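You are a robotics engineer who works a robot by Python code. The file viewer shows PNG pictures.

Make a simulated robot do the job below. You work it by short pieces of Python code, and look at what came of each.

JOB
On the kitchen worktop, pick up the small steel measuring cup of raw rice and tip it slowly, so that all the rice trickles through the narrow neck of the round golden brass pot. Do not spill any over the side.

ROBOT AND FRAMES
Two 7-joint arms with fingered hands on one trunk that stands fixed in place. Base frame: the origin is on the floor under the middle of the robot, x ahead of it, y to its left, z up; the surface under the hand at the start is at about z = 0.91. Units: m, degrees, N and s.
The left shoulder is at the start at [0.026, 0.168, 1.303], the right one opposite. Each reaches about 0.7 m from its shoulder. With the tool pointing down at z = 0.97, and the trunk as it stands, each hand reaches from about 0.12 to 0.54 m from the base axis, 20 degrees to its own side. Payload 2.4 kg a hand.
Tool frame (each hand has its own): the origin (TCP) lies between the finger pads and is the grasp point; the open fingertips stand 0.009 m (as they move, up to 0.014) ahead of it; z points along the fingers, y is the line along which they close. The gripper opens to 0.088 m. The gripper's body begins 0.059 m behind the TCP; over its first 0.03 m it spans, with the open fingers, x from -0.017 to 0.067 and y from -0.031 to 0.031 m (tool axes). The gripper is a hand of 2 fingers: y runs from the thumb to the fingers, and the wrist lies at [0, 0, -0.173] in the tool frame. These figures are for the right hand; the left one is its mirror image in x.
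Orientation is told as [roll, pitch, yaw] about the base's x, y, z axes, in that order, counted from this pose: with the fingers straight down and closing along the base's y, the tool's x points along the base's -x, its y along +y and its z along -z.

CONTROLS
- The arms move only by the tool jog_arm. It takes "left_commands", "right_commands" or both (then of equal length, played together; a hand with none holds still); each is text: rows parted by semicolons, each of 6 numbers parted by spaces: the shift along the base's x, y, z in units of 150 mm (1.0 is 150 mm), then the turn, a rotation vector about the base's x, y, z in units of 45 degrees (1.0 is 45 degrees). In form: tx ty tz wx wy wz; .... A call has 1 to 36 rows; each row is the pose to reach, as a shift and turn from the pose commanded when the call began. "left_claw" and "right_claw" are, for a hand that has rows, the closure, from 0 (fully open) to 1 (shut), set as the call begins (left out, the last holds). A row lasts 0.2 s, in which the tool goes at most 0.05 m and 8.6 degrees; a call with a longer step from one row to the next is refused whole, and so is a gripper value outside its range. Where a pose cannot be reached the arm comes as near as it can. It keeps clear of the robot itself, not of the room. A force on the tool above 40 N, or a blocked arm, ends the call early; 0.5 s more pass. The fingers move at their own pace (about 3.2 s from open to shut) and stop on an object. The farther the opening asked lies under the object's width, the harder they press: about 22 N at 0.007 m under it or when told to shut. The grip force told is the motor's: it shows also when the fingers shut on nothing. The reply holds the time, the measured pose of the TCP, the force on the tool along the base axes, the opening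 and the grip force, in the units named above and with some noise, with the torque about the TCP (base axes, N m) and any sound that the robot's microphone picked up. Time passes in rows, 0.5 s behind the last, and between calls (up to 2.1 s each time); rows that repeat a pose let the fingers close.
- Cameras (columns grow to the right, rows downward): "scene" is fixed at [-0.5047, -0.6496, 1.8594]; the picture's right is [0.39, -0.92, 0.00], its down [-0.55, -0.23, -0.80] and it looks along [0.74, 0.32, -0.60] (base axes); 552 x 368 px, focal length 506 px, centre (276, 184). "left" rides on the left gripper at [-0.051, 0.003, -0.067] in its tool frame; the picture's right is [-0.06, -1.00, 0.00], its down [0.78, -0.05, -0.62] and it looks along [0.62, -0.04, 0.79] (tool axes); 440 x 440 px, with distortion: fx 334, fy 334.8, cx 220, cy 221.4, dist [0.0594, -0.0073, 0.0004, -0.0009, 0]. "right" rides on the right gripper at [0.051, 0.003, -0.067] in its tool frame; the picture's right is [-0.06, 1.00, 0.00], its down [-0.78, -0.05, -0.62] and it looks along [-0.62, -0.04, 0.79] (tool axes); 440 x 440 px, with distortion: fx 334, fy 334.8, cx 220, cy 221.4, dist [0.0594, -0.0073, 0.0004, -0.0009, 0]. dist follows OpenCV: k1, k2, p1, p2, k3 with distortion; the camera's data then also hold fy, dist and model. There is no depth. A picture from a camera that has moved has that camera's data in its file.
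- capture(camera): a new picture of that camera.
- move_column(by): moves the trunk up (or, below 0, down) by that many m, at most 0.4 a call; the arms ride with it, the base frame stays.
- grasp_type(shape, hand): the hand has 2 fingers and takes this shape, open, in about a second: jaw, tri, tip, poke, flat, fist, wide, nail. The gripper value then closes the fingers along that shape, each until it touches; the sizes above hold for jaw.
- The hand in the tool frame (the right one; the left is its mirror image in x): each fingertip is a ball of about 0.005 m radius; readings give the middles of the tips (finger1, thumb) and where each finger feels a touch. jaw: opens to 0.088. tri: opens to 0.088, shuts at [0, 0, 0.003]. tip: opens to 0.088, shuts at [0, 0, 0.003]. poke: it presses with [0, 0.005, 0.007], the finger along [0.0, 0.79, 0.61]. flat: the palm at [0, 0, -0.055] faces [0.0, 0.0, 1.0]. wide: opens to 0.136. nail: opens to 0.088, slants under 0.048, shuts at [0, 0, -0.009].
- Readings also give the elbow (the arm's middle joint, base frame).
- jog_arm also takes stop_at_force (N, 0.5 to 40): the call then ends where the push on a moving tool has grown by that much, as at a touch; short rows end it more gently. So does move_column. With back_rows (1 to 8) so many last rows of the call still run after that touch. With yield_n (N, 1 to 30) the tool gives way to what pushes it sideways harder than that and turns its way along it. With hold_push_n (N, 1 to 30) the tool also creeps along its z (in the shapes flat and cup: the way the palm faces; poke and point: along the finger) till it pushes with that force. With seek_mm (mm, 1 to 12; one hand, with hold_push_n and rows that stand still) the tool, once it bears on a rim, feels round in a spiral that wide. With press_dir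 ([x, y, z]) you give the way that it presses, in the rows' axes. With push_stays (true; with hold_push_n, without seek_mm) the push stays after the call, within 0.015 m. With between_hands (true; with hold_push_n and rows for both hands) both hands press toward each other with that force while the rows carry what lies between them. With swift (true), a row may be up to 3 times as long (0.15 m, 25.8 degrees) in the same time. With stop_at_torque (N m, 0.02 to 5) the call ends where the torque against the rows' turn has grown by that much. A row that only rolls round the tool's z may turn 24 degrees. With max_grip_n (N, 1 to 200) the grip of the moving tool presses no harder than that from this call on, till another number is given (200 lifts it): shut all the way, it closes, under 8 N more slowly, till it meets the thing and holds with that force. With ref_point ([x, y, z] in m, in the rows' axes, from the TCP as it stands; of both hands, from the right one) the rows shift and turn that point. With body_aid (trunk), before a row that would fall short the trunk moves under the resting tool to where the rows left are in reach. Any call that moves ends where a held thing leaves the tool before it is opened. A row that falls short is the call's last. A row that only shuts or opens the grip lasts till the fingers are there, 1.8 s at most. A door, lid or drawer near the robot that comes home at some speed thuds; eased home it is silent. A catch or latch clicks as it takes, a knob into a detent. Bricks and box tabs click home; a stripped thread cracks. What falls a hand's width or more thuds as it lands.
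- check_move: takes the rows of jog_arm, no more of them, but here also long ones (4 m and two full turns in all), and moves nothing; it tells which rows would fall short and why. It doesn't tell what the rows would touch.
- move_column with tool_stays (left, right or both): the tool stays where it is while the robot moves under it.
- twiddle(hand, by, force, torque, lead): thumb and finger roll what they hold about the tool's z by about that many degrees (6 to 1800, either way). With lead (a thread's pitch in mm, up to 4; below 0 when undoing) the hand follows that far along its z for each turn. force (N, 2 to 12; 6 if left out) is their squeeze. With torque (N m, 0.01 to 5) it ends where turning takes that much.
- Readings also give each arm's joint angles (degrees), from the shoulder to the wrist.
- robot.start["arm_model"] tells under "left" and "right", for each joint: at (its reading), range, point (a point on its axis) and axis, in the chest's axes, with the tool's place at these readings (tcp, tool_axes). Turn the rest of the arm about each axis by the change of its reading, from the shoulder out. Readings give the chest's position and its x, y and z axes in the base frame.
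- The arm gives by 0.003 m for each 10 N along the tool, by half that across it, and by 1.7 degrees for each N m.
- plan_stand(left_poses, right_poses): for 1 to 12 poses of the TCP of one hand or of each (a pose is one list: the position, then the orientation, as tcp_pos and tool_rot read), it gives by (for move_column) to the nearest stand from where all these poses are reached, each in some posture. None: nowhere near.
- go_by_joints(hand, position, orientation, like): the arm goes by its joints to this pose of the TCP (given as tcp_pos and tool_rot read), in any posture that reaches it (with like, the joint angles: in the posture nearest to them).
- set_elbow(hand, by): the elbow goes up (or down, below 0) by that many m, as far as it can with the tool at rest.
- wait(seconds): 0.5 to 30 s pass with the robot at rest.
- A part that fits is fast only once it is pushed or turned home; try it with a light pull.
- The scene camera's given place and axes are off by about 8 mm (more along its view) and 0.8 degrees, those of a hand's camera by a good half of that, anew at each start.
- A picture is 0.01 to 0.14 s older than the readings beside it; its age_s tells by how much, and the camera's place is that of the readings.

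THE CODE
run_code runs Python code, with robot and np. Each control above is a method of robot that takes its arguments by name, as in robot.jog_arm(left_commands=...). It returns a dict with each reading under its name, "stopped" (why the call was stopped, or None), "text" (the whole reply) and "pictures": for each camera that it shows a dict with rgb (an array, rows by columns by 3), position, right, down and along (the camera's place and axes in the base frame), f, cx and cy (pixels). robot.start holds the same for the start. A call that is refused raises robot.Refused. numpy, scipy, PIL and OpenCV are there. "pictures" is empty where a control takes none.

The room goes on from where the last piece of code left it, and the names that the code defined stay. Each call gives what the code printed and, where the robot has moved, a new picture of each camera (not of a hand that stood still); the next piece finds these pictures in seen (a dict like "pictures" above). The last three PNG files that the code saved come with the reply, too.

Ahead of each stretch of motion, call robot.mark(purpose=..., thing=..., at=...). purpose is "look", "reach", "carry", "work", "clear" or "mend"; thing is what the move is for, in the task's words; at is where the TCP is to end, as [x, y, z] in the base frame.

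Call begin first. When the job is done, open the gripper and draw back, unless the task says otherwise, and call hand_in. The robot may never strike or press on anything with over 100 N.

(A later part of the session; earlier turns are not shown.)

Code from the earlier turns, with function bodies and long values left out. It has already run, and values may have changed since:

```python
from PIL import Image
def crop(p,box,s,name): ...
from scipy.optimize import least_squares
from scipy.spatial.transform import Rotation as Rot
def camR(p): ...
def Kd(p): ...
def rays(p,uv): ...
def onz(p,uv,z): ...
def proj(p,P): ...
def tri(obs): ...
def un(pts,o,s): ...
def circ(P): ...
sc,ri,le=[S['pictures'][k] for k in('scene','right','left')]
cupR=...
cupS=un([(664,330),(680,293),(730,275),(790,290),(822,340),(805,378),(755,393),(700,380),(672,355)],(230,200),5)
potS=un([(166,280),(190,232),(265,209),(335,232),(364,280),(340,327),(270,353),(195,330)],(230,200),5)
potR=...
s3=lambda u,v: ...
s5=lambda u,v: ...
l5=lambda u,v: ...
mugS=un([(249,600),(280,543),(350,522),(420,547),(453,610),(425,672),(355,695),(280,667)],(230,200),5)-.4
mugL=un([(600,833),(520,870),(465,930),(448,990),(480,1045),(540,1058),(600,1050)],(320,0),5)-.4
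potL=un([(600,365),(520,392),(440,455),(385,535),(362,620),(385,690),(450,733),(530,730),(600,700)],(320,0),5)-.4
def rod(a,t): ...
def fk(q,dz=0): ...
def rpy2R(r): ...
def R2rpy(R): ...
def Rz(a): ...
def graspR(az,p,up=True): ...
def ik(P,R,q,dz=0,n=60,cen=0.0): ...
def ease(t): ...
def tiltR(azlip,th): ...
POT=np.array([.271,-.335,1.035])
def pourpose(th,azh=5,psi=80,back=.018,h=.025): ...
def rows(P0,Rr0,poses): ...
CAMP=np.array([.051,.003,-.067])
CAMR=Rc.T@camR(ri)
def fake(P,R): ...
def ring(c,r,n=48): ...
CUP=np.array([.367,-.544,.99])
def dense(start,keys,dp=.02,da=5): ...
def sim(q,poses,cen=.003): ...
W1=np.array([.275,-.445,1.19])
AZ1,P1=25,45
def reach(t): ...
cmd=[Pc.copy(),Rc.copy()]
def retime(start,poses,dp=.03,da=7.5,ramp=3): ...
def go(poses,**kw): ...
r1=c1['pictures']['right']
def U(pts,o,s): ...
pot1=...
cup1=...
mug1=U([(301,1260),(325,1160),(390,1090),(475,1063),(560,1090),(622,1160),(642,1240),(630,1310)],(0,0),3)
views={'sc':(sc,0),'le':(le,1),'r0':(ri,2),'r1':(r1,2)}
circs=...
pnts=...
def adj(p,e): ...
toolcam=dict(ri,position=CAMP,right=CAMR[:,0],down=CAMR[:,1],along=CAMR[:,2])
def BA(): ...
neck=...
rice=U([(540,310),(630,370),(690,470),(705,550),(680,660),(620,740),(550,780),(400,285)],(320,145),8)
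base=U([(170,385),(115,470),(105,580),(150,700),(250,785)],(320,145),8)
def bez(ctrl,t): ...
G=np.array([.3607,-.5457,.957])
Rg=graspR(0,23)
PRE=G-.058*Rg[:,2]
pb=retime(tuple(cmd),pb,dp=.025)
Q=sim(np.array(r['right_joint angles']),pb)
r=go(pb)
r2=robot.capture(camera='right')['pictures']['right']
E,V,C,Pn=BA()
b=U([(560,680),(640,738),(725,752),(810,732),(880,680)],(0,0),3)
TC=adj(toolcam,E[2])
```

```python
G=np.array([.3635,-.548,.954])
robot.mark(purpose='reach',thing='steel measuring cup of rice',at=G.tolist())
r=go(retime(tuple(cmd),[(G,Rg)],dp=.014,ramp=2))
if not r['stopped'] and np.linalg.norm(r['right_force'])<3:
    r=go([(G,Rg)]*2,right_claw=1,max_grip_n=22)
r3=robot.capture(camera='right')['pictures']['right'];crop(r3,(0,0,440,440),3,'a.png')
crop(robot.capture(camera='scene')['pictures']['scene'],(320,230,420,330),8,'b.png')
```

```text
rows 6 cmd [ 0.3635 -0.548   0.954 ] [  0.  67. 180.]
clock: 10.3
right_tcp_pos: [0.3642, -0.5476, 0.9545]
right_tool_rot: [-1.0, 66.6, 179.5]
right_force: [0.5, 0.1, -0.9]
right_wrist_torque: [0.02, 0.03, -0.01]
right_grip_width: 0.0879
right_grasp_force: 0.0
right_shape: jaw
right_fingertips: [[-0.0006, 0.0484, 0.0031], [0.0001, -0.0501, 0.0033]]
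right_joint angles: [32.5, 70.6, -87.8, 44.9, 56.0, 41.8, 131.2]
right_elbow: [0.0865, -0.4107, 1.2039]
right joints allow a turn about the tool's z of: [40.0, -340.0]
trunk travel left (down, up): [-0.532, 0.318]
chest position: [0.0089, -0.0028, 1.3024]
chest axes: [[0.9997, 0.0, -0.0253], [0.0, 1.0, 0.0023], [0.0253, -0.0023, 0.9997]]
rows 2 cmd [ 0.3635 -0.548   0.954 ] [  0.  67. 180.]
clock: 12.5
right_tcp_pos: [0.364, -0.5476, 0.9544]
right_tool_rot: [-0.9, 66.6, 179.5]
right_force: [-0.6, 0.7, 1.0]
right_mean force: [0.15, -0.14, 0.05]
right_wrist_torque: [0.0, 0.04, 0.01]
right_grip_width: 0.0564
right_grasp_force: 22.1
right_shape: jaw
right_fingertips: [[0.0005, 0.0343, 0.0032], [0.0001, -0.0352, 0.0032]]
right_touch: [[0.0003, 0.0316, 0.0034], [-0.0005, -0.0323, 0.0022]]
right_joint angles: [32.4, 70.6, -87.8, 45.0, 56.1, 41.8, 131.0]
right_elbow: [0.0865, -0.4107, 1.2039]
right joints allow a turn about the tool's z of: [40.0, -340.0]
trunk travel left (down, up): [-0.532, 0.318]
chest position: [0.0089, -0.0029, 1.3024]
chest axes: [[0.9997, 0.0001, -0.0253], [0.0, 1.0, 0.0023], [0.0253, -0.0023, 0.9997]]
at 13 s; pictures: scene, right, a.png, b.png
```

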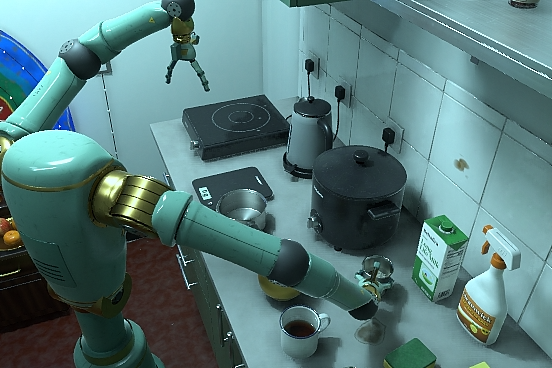

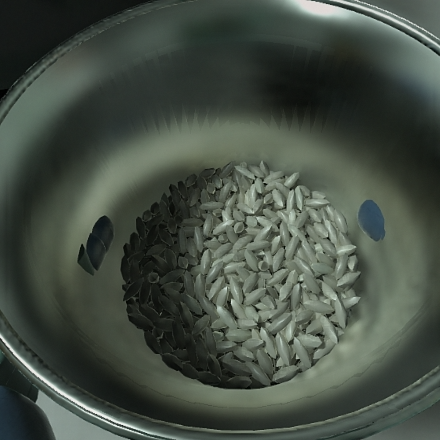

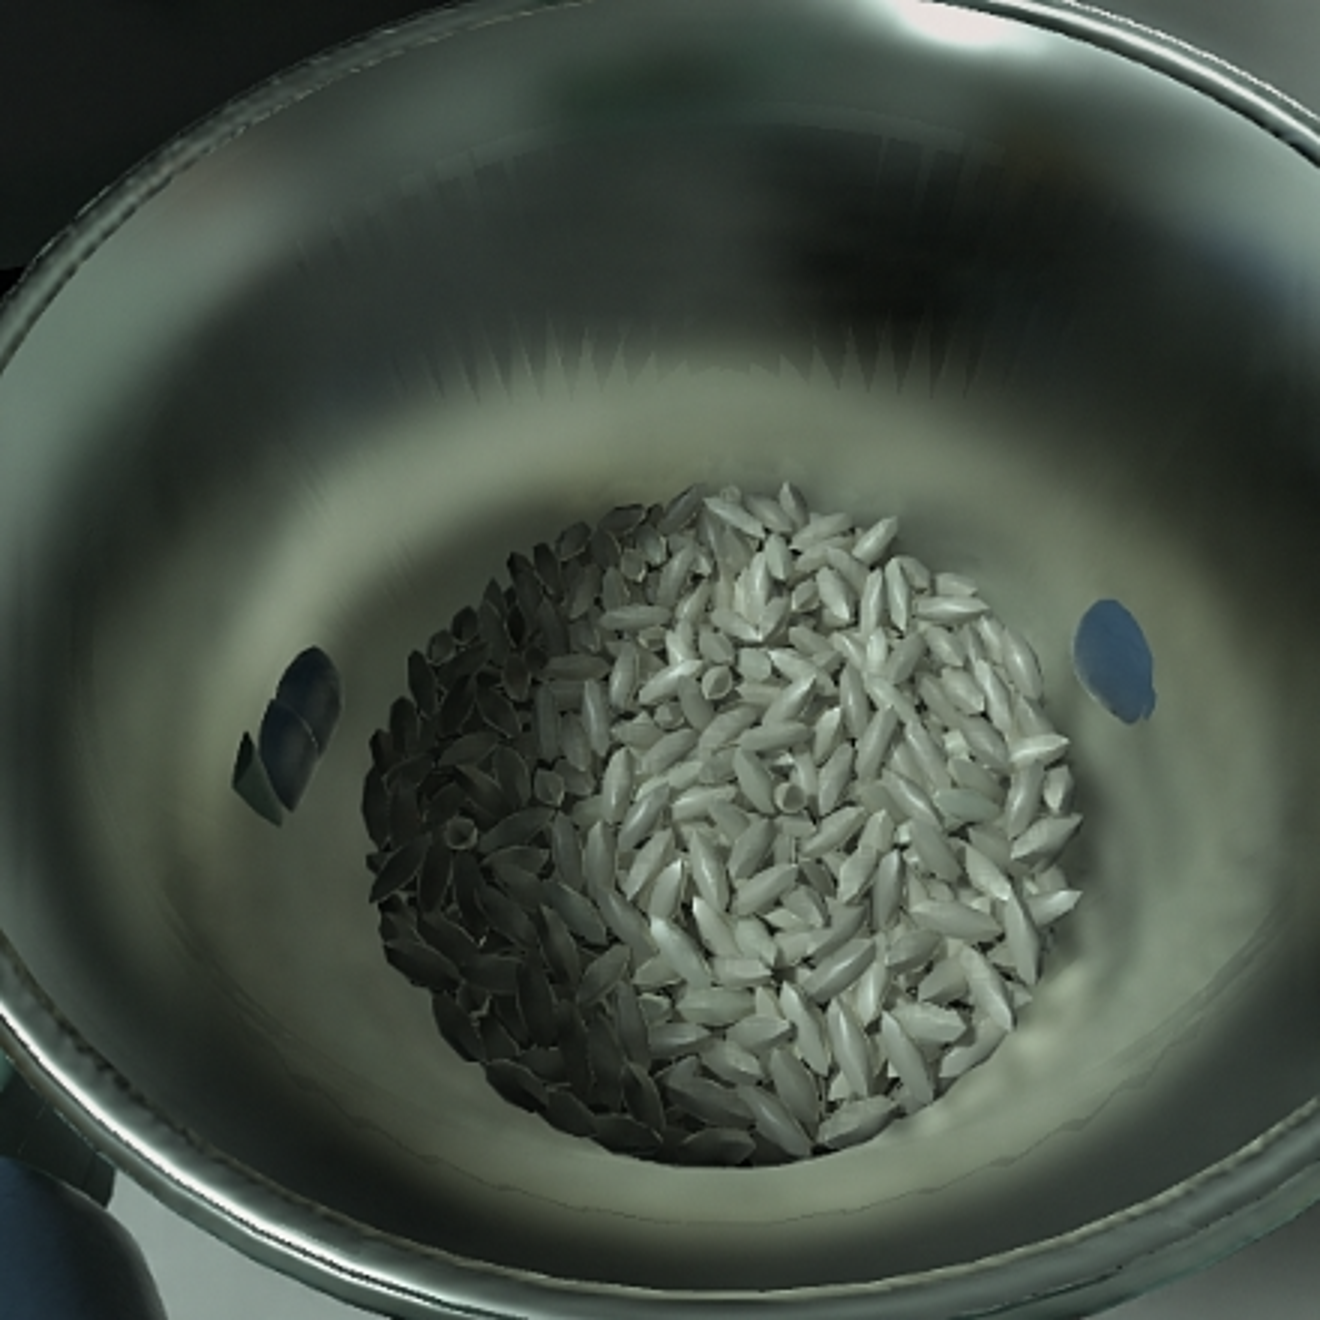

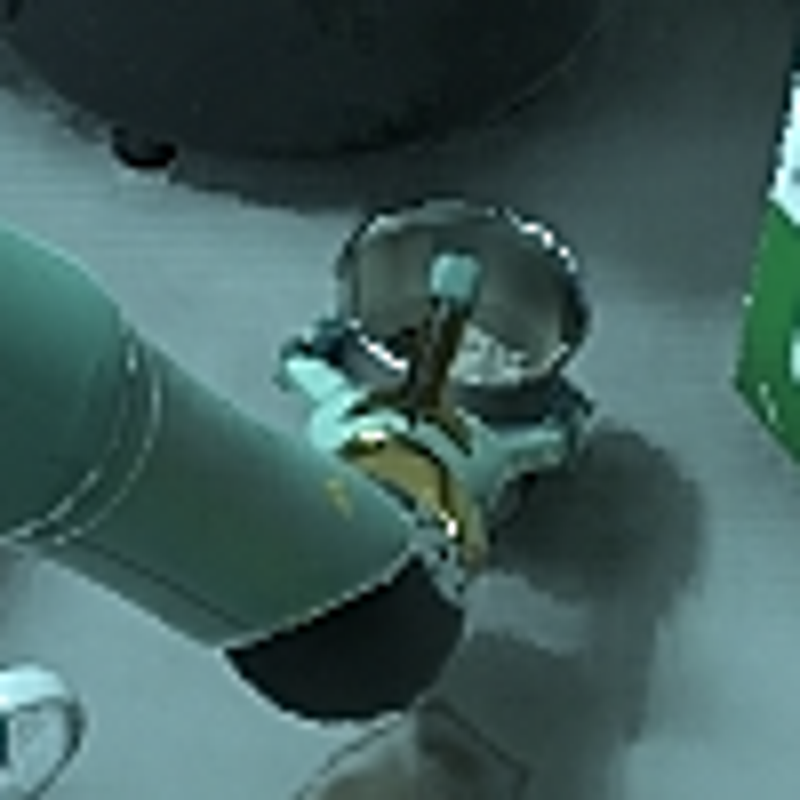

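```python
Pm=np.array(r['right_tcp_pos']);Rm=rpy2R(r['right_tool_rot'])
rim3=U([(0,300),(100,200),(230,98),(360,35),(450,2),(1080,0),(1200,50),(1319,122),(0,1055),(110,1160),(250,1260),(380,1318),(1120,1318),(1230,1262),(1319,1200)],(0,0),3)
v3=adj(r3,E[2])
for z in(.983,.985,.987,.989):print(z,circ(onz(v3,rim3,z)))
def fitrim(uv,rad=.0385):
    ry=rays(TC,uv);o=TC['position']
    def f(x):
        a=np.array([1,x[3],x[4]]);a/=np.linalg.norm(a)
        P=o+ry*(((x[:3]-o)@a)/(ry@a))[:,None];return np.linalg.norm(P-x[:3],axis=1)-rad
    s=least_squares(f,[.03,0,-.013,0,-.42]);a=np.array([1,*s.x[3:]]);return s.x[:3],a/np.linalg.norm(a),s.fun.std()
print(fitrim(rim3),'expected',Rm.T@(C['cup'][:3]-Pm),Rm.T@[0,0,1])
POT=C['pot'][:3].copy();RIM=np.array([-.001,0,.0325])  # rim centre from TCP, grasp heading 0
cup_pts=np.vstack([ring(RIM+[0,0,-d],rr,72) for d,rr in [(0,.0385),(.002,.0385)]+[(d,.0368-d/.076*.006) for d in np.arange(.004,.0765,.004)]])@Rg
fing=np.array([[0,s*y,z] for s in(1,-1) for y,z in [(.035,.003),(.038,-.008),(.040,-.018),(.042,-.03),(.036,-.04),(.028,-.05),(.024,-.06),(.024,-.075),(.024,-.09)]])
prof=np.array([(.046,1.032),(.040,1.022),(.037,1.015),(.042,1.0),(.055,.985),(.062,.965),(.06,.945)])
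prof=np.c_[np.interp(np.linspace(0,6,50),range(7),prof[:,0]),np.interp(np.linspace(0,6,50),range(7),prof[:,1])]
def dpot(X):
    q=np.c_[np.linalg.norm(X[:,:2]-POT[:2],axis=1),X[:,2]];return np.linalg.norm(q[:,None]-prof[None],axis=2).min()
def clear(P,R):
    X=cup_pts@R.T+P;F=fing@R.T+P
    return round(dpot(X),4),round(dpot(F)-.008,4),round(np.linalg.norm(np.vstack([X,F])[:,:2]-[.555,-.432],axis=1).min()-.125,3),round(np.linalg.norm(np.vstack([X,F])-[.436,-.507,1.07],axis=1).min(),3)
AZH,PSI=52,88
def pourpose(th,back,h,side=0):
    T,l=tiltR(AZH+PSI,th);lip=POT-back*l+[0,0,h]+side*np.cross([0,0,1],l)
    return lip-T@(l*.0375+Rz(AZH)@RIM),T@Rz(AZH)@Rg
for th in(30,40,50,60,70,80,90,100,110,120,130):
    for back in(.014,):
        for h in np.arange(.07,-.01,-.001):
            c=clear(*pourpose(th,back,h))
            if min(c[:2])<.008:break
        print(th,back,round(h+.001,3),c)
```

```text
0.983 (array([ 0.3681, -0.5492]), np.float64(0.0462), np.float64(0.0002))
0.985 (array([ 0.3662, -0.5492]), np.float64(0.0441), np.float64(0.0002))
0.987 (array([ 0.3644, -0.5492]), np.float64(0.042), np.float64(0.0002))
0.989 (array([ 0.3625, -0.5492]), np.float64(0.0399), np.float64(0.0002))
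(array([ 3.13866081e-02,  6.82008960e-05, -1.40587800e-02]), array([ 0.91402897, -0.0053936 , -0.40561306]), np.float64(0.0001485135517225241)) expected [ 2.95849957e-02  9.47652750e-05 -1.38170889e-02] [ 0.91775463 -0.00623813 -0.3970989 ]
30 0.014 0.059 (np.float64(0.0075), np.float64(0.0249), np.float64(0.074), np.float64(0.128))
40 0.014 0.043 (np.float64(0.0075), np.float64(0.0118), np.float64(0.07), np.float64(0.124))
50 0.014 0.035 (np.float64(0.0101), np.float64(0.007), np.float64(0.068), np.float64(0.123))
60 0.014 0.031 (np.float64(0.0143), np.float64(0.0075), np.float64(0.069), np.float64(0.126))
70 0.014 0.026 (np.float64(0.0165), np.float64(0.007), np.float64(0.072), np.float64(0.132))
80 0.014 0.023 (np.float64(0.0198), np.float64(0.0072), np.float64(0.077), np.float64(0.142))
90 0.014 0.02 (np.float64(0.0224), np.float64(0.0077), np.float64(0.083), np.float64(0.148))
100 0.014 0.016 (np.float64(0.0234), np.float64(0.0073), np.float64(0.089), np.float64(0.151))
110 0.014 0.012 (np.float64(0.0241), np.float64(0.007), np.float64(0.095), np.float64(0.156))
120 0.014 0.009 (np.float64(0.0243), np.float64(0.0076), np.float64(0.103), np.float64(0.163))
130 0.014 0.005 (np.float64(0.0212), np.float64(0.0071), np.float64(0.112), np.float64(0.172))
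at 13 s; pictures: none, as the robot has not moved
```

```python
RIM=np.array([-.0007,0,.0335])
TH=[35,40,50,60,70,80,90,100,110,120,135];HH=[.056,.048,.038,.033,.028,.024,.021,.018,.015,.013,.012];BB=[.018,.017,.016,.015,.015,.015,.015,.015,.015,.014,.012]
pp=lambda th:pourpose(th,np.interp(th,TH,BB),np.interp(th,TH,HH))
PE,RE=pp(35)
def carry(t):
    P=bez([G,G+[0,0,.09],G+[-.02,.02,.135],PE+[.015,-.05,.005],PE],t)
    az=AZH*ease(np.clip((t-.1)/.9,0,1));th=35*np.clip((t-.5)/.5,0,1)**1.6
    return P,tiltR(az+PSI,th)[0]@Rz(az)@Rg
pc=retime(tuple(cmd),[carry(t) for t in np.linspace(0,1,61)[1:]],dp=.014,da=3.5)
print(len(pc),np.min([clear(*a) for a in pc],axis=0))
pr=[pp(t) for t in range(40,136,5)]
Q=sim(np.array(r['right_joint angles']),pc+pr);print(Q[::4].round());print(fk(Q[-1,:7])[2][[3,5]])
ck=robot.check_move(right_commands=rows(*cmd,pc[1::2]+pr[1::2]))['text'];print(ck)
if 'every row' in ck:
    robot.mark(purpose='carry',thing='steel measuring cup of rice',at=PE.tolist())
    r=go(pc,right_claw=1,max_grip_n=15)
def look(box=(235,205,365,325),s=8):
    global hc,scn
    hc=robot.capture(camera='right')['pictures']['right'];crop(hc,(0,0,440,440),3,'a.png')
    scn=robot.capture(camera='scene')['pictures']['scene'];crop(scn,box,s,'b.png')
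look()
```

```text
27 [0.0148 0.0217 0.057  0.047 ]
[[  33.   70.  -88.   43.   55.   42.  132.    0.]
 [  36.   82.  -86.   62.   55.   36.  129.    0.]
 [  39.   90.  -85.   68.   37.   40.  141.    0.]
 [  41.   92.  -82.   70.   22.   49.  146.    0.]
 [  41.   94.  -81.   75.   15.   53.  140.    0.]
 [  41.   96.  -81.   83.   15.   51.  126.    0.]
 [  42.   99.  -85.   93.   22.   45.  104.    0.]
 [  45.   99.  -91.   97.   33.   43.   79.    0.]
 [  49.   99.  -98.  100.   47.   46.   47.    0.]
 [  50.   99. -104.  102.   57.   54.   19.    0.]
 [  50.   96. -108.  102.   61.   65.   -6.    0.]
 [  48.   93. -111.  100.   61.   76.  -27.    0.]]
[[ 0.03291717 -0.4376554   1.28089247]
 [ 0.13250733 -0.43254924  1.05043516]]
every row is in reach
right fingertips at the last pose, as now bent (base frame): [[0.259, -0.324, 1.12], [0.294, -0.358, 1.071]]
rows 27 cmd [ 0.3195 -0.3815  1.0822] [ 59.4  48.3 -75.9]
clock: 18.2
right_tcp_pos: [0.3176, -0.3806, 1.0827]
right_tool_rot: [59.3, 48.3, -76.0]
right_force: [0.7, 0.7, -1.0]
right_wrist_torque: [0.02, 0.0, -0.02]
right_grip_width: 0.0571
right_grasp_force: 15.5
right_shape: jaw
right_fingertips: [[0.0005, 0.0343, 0.0032], [0.0001, -0.0352, 0.0032]]
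right_touch: [[-0.0003, 0.0317, 0.0046], [-0.0003, -0.0331, 0.0028]]
right_joint angles: [47.3, 100.3, -90.5, 97.6, 24.4, 42.3, 97.2]
right_elbow: [0.0104, -0.4382, 1.316]
right joints allow a turn about the tool's z of: [80.0, -330.0]
trunk travel left (down, up): [-0.532, 0.318]
chest position: [0.0086, -0.0029, 1.3028]
chest axes: [[0.9997, 0.0001, -0.025], [0.0, 1.0, 0.0023], [0.025, -0.0023, 0.9997]]
at 19 s; pictures: scene, right, a.png, b.png
```

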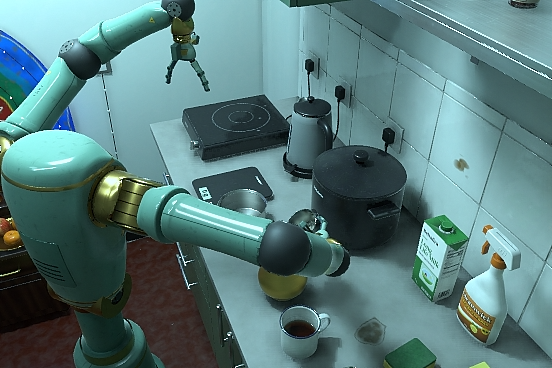

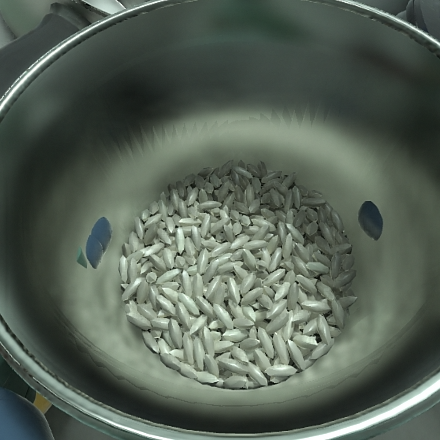

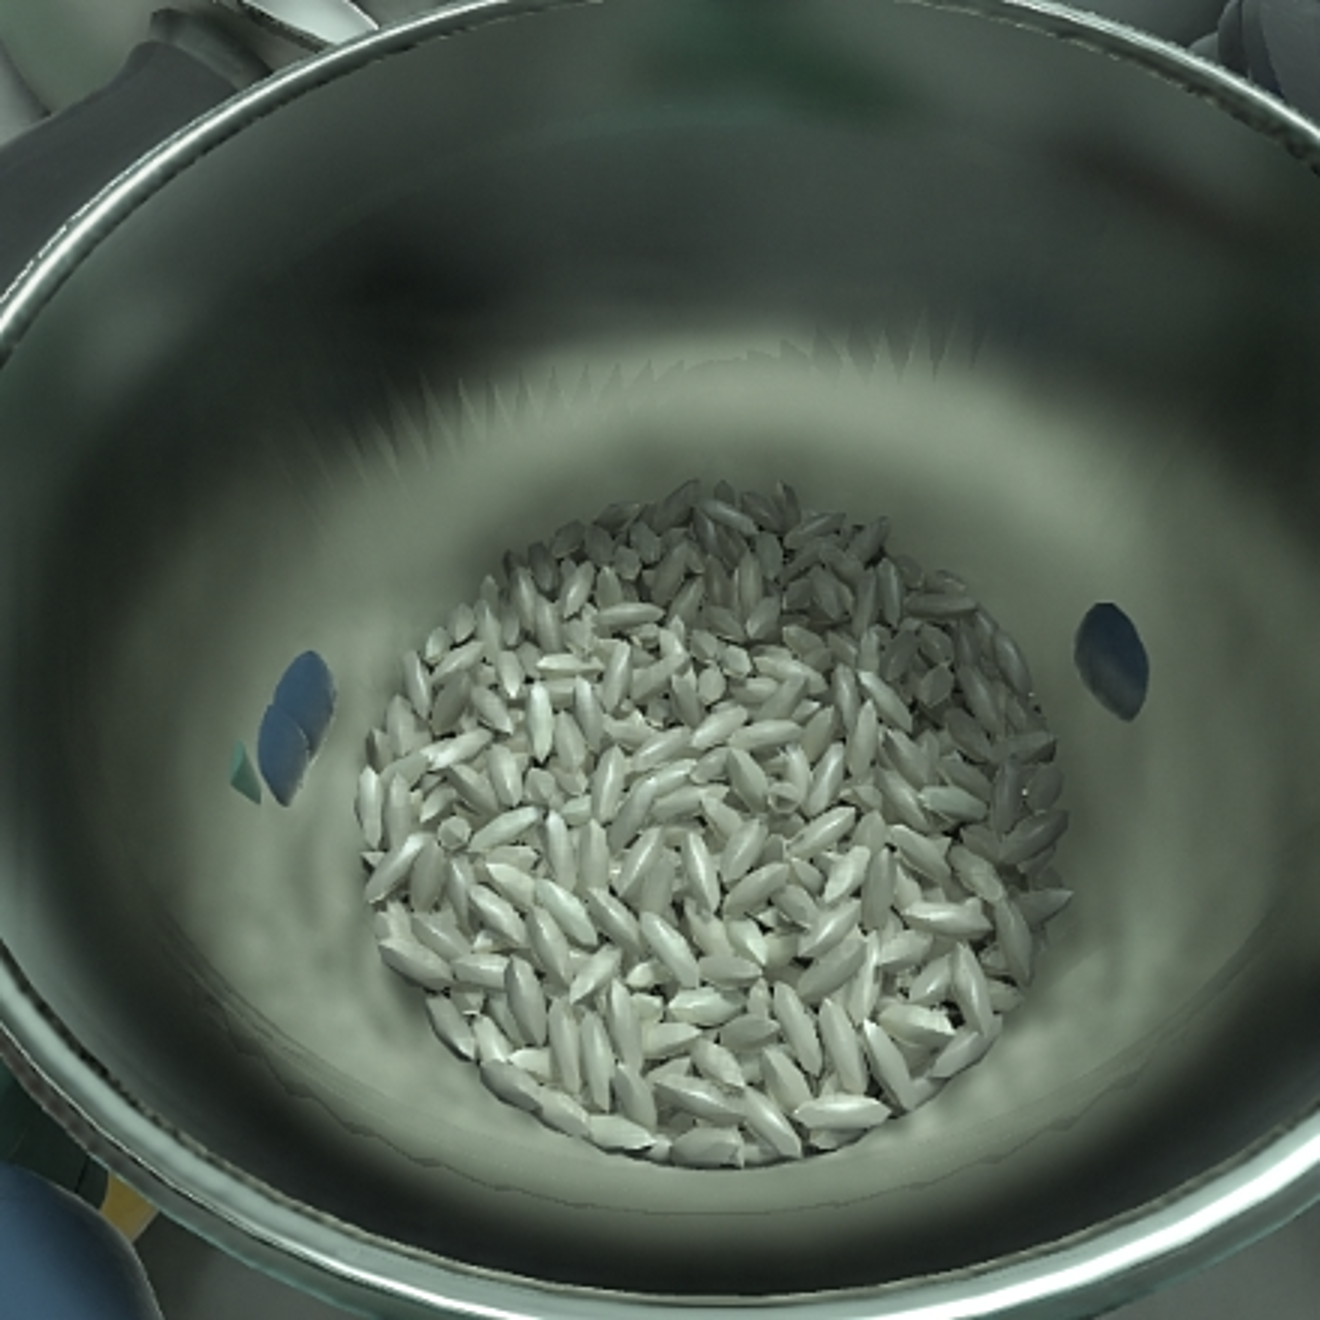

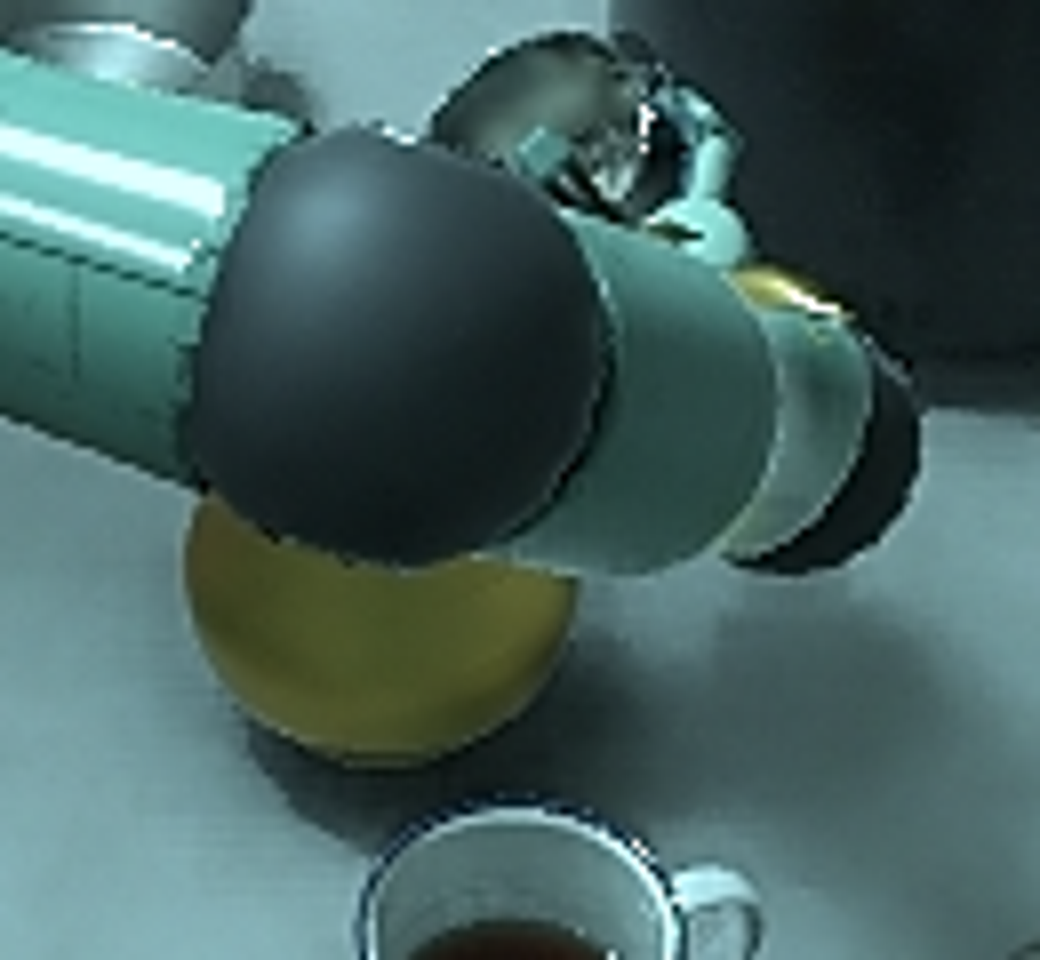

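```python
cambox=np.array([[x,y,z] for x in np.linspace(.02,.067,7) for y in np.linspace(-.015,.015,5) for z in np.linspace(-.089,-.056,6)])
HH=[.056,.048,.038,.033,.028,.024,.021,.018,.016,.019,.032]
for th in(60,80,90,100,110,120,125,130,135):
    P,R=pp(th);print(th,clear(P,R)[:2],'cam',round(dpot(cambox@R.T+P),4),'wrist',(P-.173*R[:,2]).round(3))
robot.mark(purpose='work',thing='tip the rice from the measuring cup into the brass pot',at=pp(125)[0].tolist())
r=go([pp(t) for t in np.linspace(35,68,21)[1:]])
look()
lc=robot.capture(camera='left')['pictures']['left'];crop(lc,(340,30,440,170),7,'c.png')
```

```text
60 (np.float64(0.0173), np.float64(0.0099)) cam 0.0574 wrist [ 0.171 -0.464  1.119]
80 (np.float64(0.0217), np.float64(0.0089)) cam 0.049 wrist [ 0.157 -0.453  1.104]
90 (np.float64(0.0242), np.float64(0.0096)) cam 0.0446 wrist [ 0.151 -0.448  1.096]
100 (np.float64(0.026), np.float64(0.0105)) cam 0.0325 wrist [ 0.145 -0.443  1.087]
110 (np.float64(0.0282), np.float64(0.0123)) cam 0.021 wrist [ 0.141 -0.439  1.077]
120 (np.float64(0.0323), np.float64(0.019)) cam 0.0145 wrist [ 0.137 -0.436  1.071]
125 (np.float64(0.0359), np.float64(0.0252)) cam 0.0141 wrist [ 0.135 -0.435  1.071]
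130 (np.float64(0.0395), np.float64(0.0313)) cam 0.0137 wrist [ 0.134 -0.433  1.071]
135 (np.float64(0.0431), np.float64(0.0373)) cam 0.0132 wrist [ 0.133 -0.432  1.07 ]
rows 20 cmd [ 0.3136 -0.3765  1.0833] [ 79.2  19.4 -64.5]
clock: 23.0
right_tcp_pos: [0.3132, -0.3762, 1.0837]
right_tool_rot: [78.6, 19.5, -64.8]
right_force: [0.8, -0.1, -2.2]
right_wrist_torque: [0.03, 0.04, 0.01]
right_grip_width: 0.0564
right_grasp_force: 14.9
right_shape: jaw
right_fingertips: [[0.0005, 0.0343, 0.0032], [-0.0001, -0.0347, 0.0033]]
right_touch: [[0.0002, 0.0318, 0.0032], [0.0001, -0.033, 0.0027]]
right_joint angles: [54.2, 100.6, -103.8, 102.8, 48.3, 44.9, 42.1]
right_elbow: [0.003, -0.4401, 1.3125]
right joints allow a turn about the tool's z of: [130.0, -290.0]
trunk travel left (down, up): [-0.532, 0.318]
chest position: [0.0085, -0.0029, 1.3028]
chest axes: [[0.9997, 0.0001, -0.0249], [0.0, 1.0, 0.0023], [0.0249, -0.0023, 0.9997]]
at 24 s; pictures: scene, right, a.png, b.png, c.png
```

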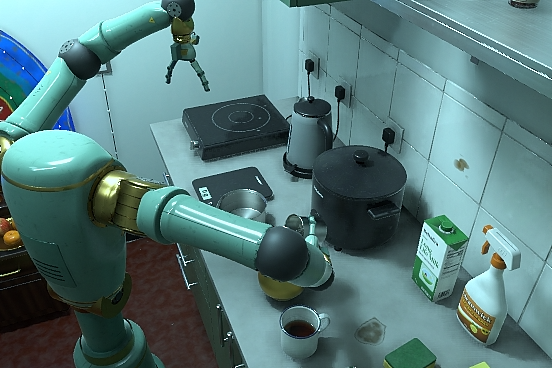

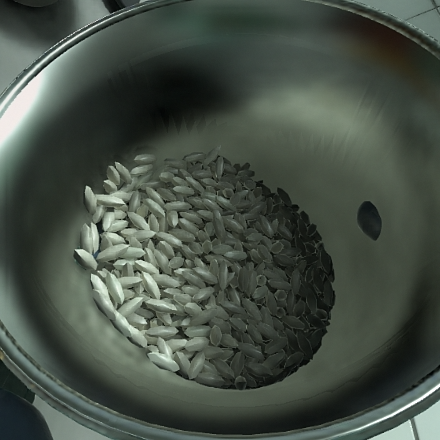

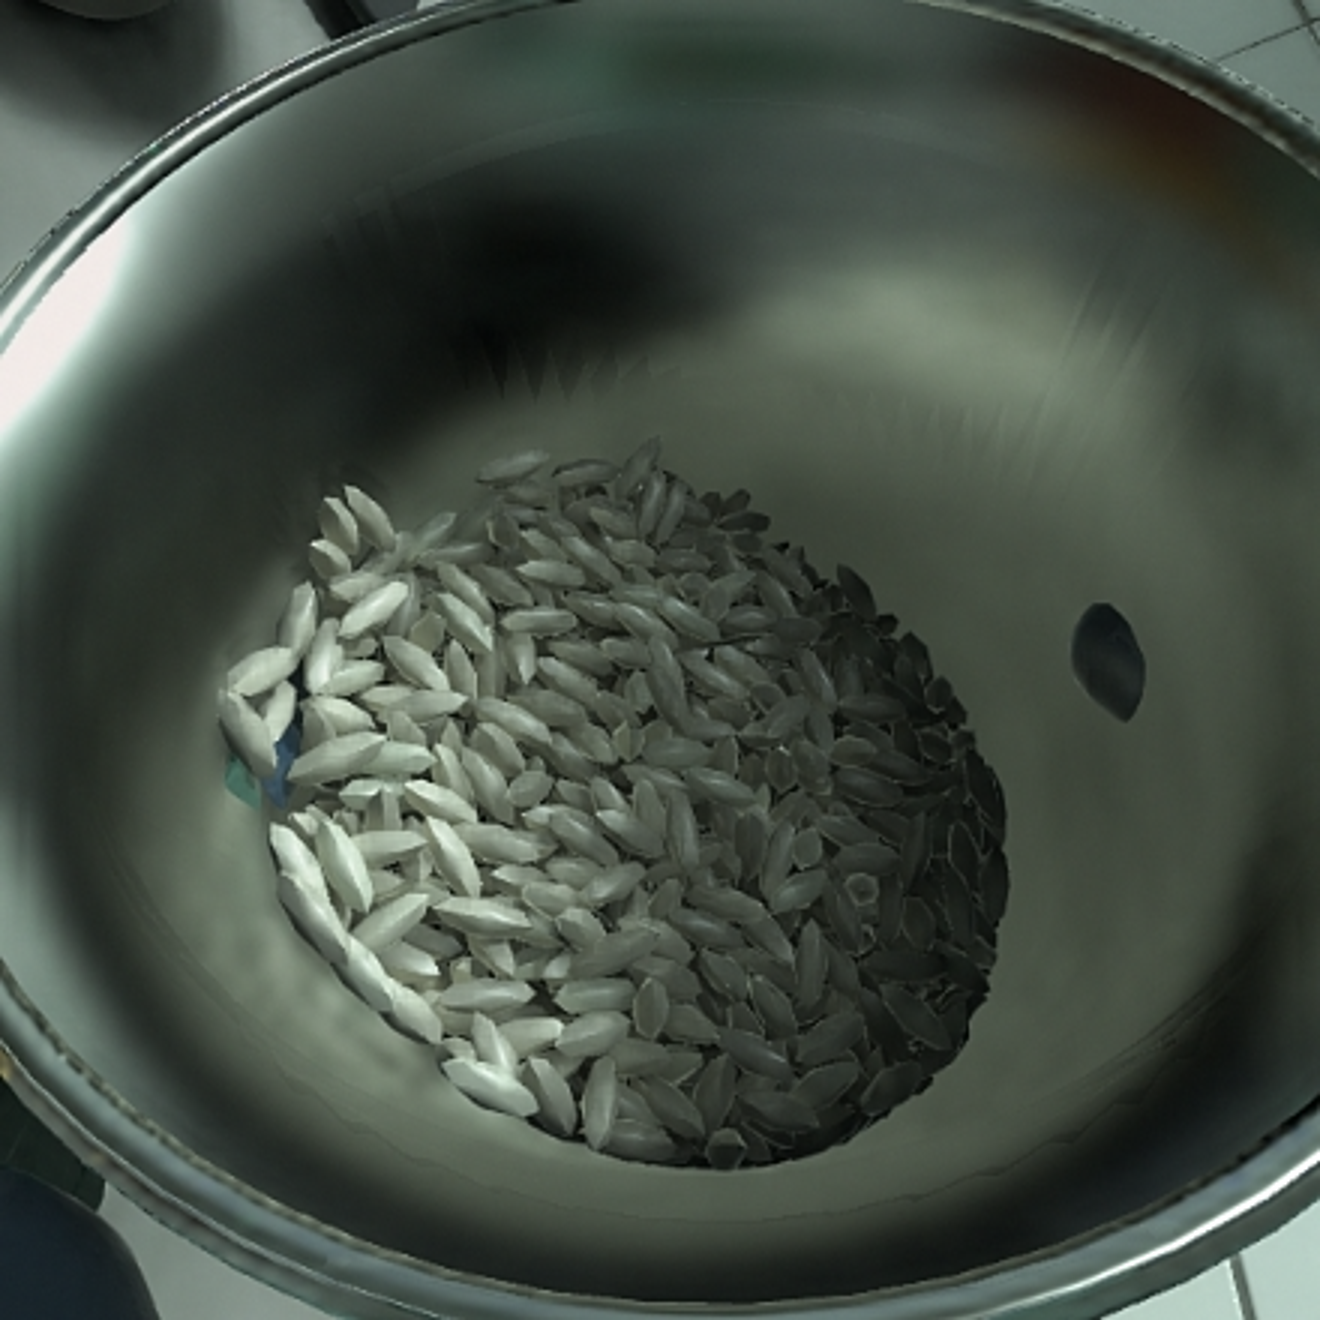

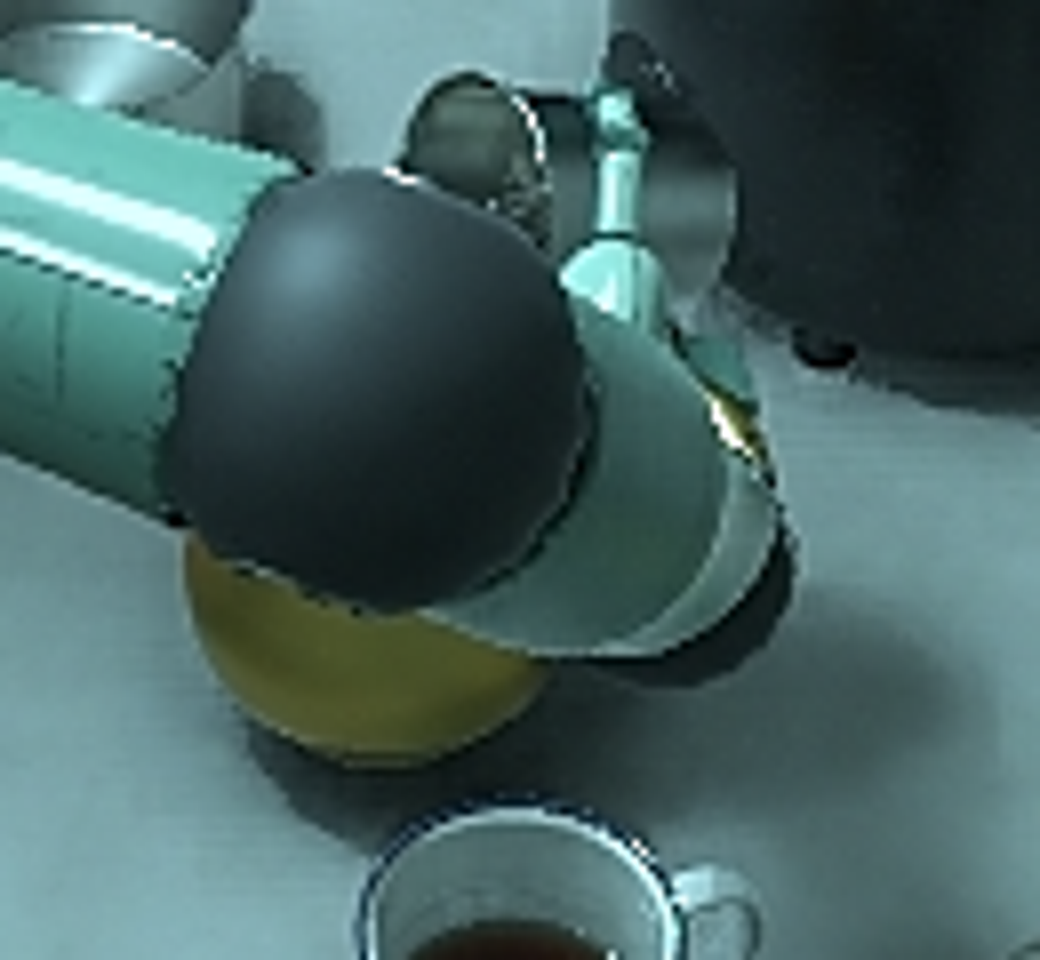

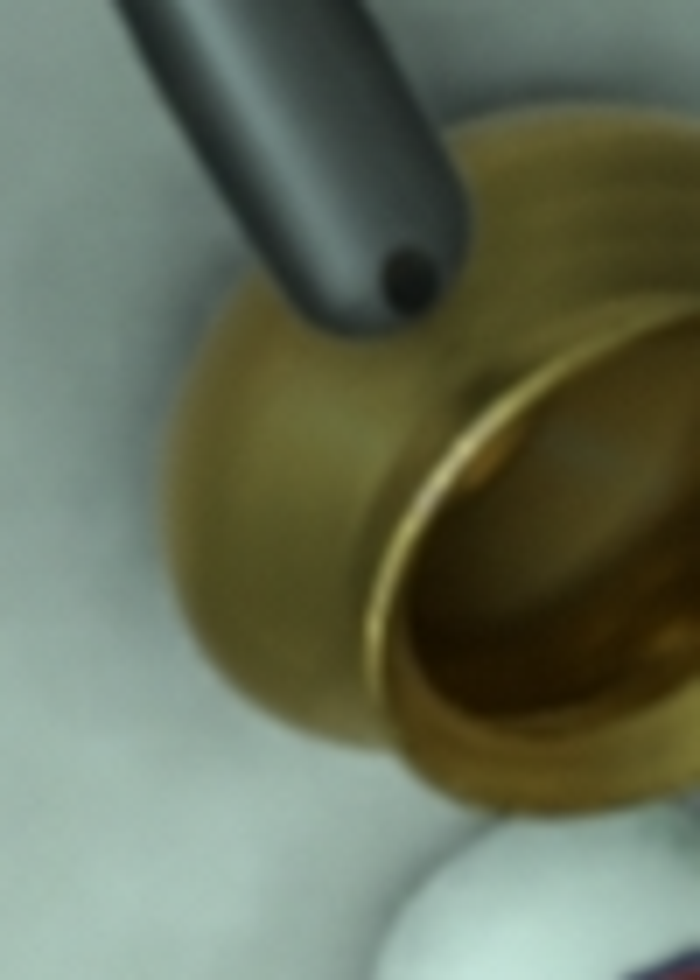

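```python
from PIL import ImageDraw
def overlay(p,sets,box,s,name):
    im=Image.fromarray(p['rgb']).crop(box);im=im.resize((im.width*s,im.height*s),Image.BICUBIC);d=ImageDraw.Draw(im)
    for X,col in sets:
        for u,v in (proj(p,X)+.5-box[:2])*s: d.ellipse([u-2,v-2,u+2,v+2],fill=col)
    im.save(name)
Pm=np.array(r['right_tcp_pos']);Rm=rpy2R(r['right_tool_rot']);X=cup_pts@Rm.T+Pm
lip=X[:72][X[:72,2].argmin()];print(lip,lip-POT)
overlay(adj(scn,E[0]),[(X[:72:2],'red'),(X[-72::2],'red'),(ring(POT,.046),'yellow'),(ring([*POT[:2],.965],.062),'blue'),([lip],'white'),([POT],'yellow')],(235,205,345,310),9,'a.png')
```

```text
[ 0.27957603 -0.34679447  1.06051524] [ 0.01250188 -0.00837668  0.02837272]
at 24 s; pictures: a.png
```

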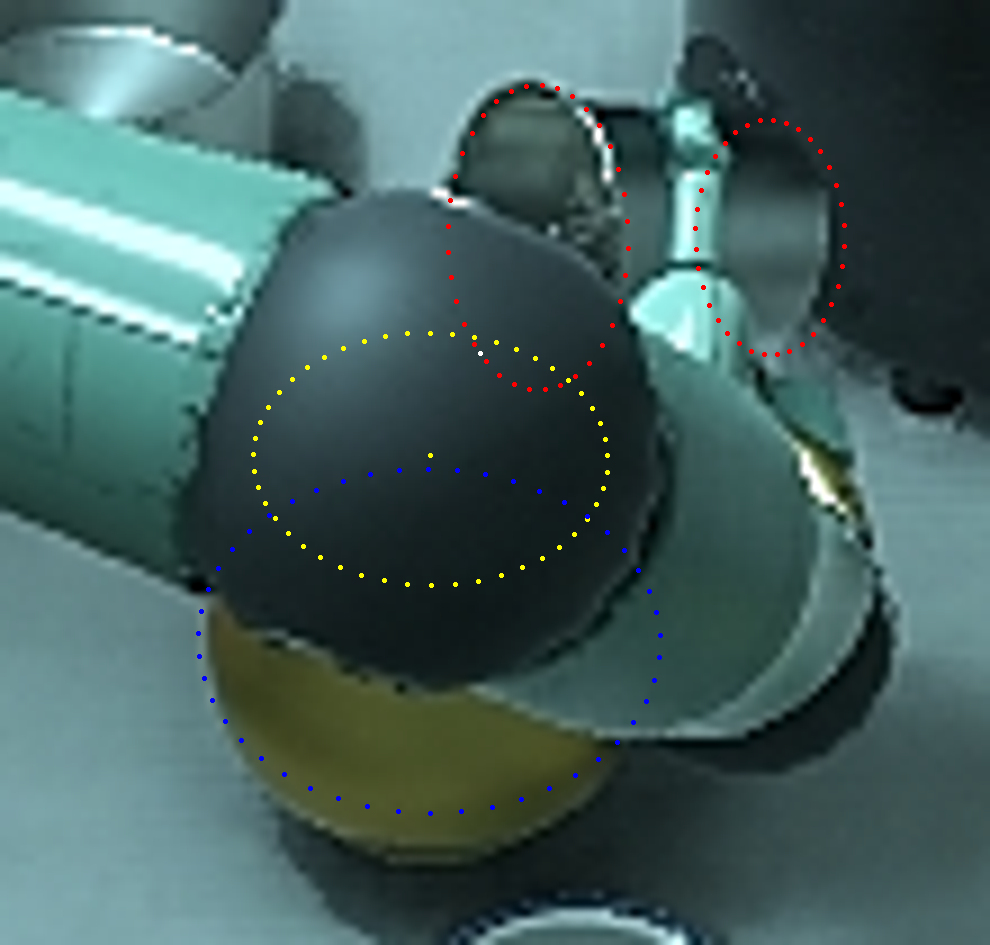

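```python
BB=[.018,.017,.016,.015,.015,.012,.012,.012,.013,.013,.012]
r=go([pp(t) for t in np.linspace(68,90,37)[1:]])
look()
lc=robot.capture(camera='left')['pictures']['left'];crop(lc,(280,0,440,220),5,'c.png')
```

```text
rows 36 cmd [ 0.3024 -0.3671  1.0906] [ 88.2  -0.8 -63. ]
clock: 34.3
right_tcp_pos: [0.3006, -0.3656, 1.0914]
right_tool_rot: [88.0, -0.6, -63.2]
right_force: [0.5, -0.1, -1.3]
right_wrist_torque: [0.01, -0.01, 0.0]
right_grip_width: 0.0562
right_grasp_force: 15.2
right_shape: jaw
right_fingertips: [[0.0005, 0.0343, 0.0032], [-0.0001, -0.0347, 0.0033]]
right_touch: [[0.0001, 0.0322, 0.0037], [0.0003, -0.0329, 0.0028]]
right_joint angles: [55.6, 99.7, -110.6, 104.9, 57.8, 55.0, 10.7]
right_elbow: [0.0042, -0.4402, 1.3083]
right joints allow a turn about the tool's z of: [160.0, -200.0]
trunk travel left (down, up): [-0.532, 0.318]
chest position: [0.0084, -0.0028, 1.3028]
chest axes: [[0.9997, 0.0001, -0.0248], [0.0, 1.0, 0.0022], [0.0248, -0.0022, 0.9997]]
at 36 s; pictures: scene, right, a.png, b.png, c.png
```

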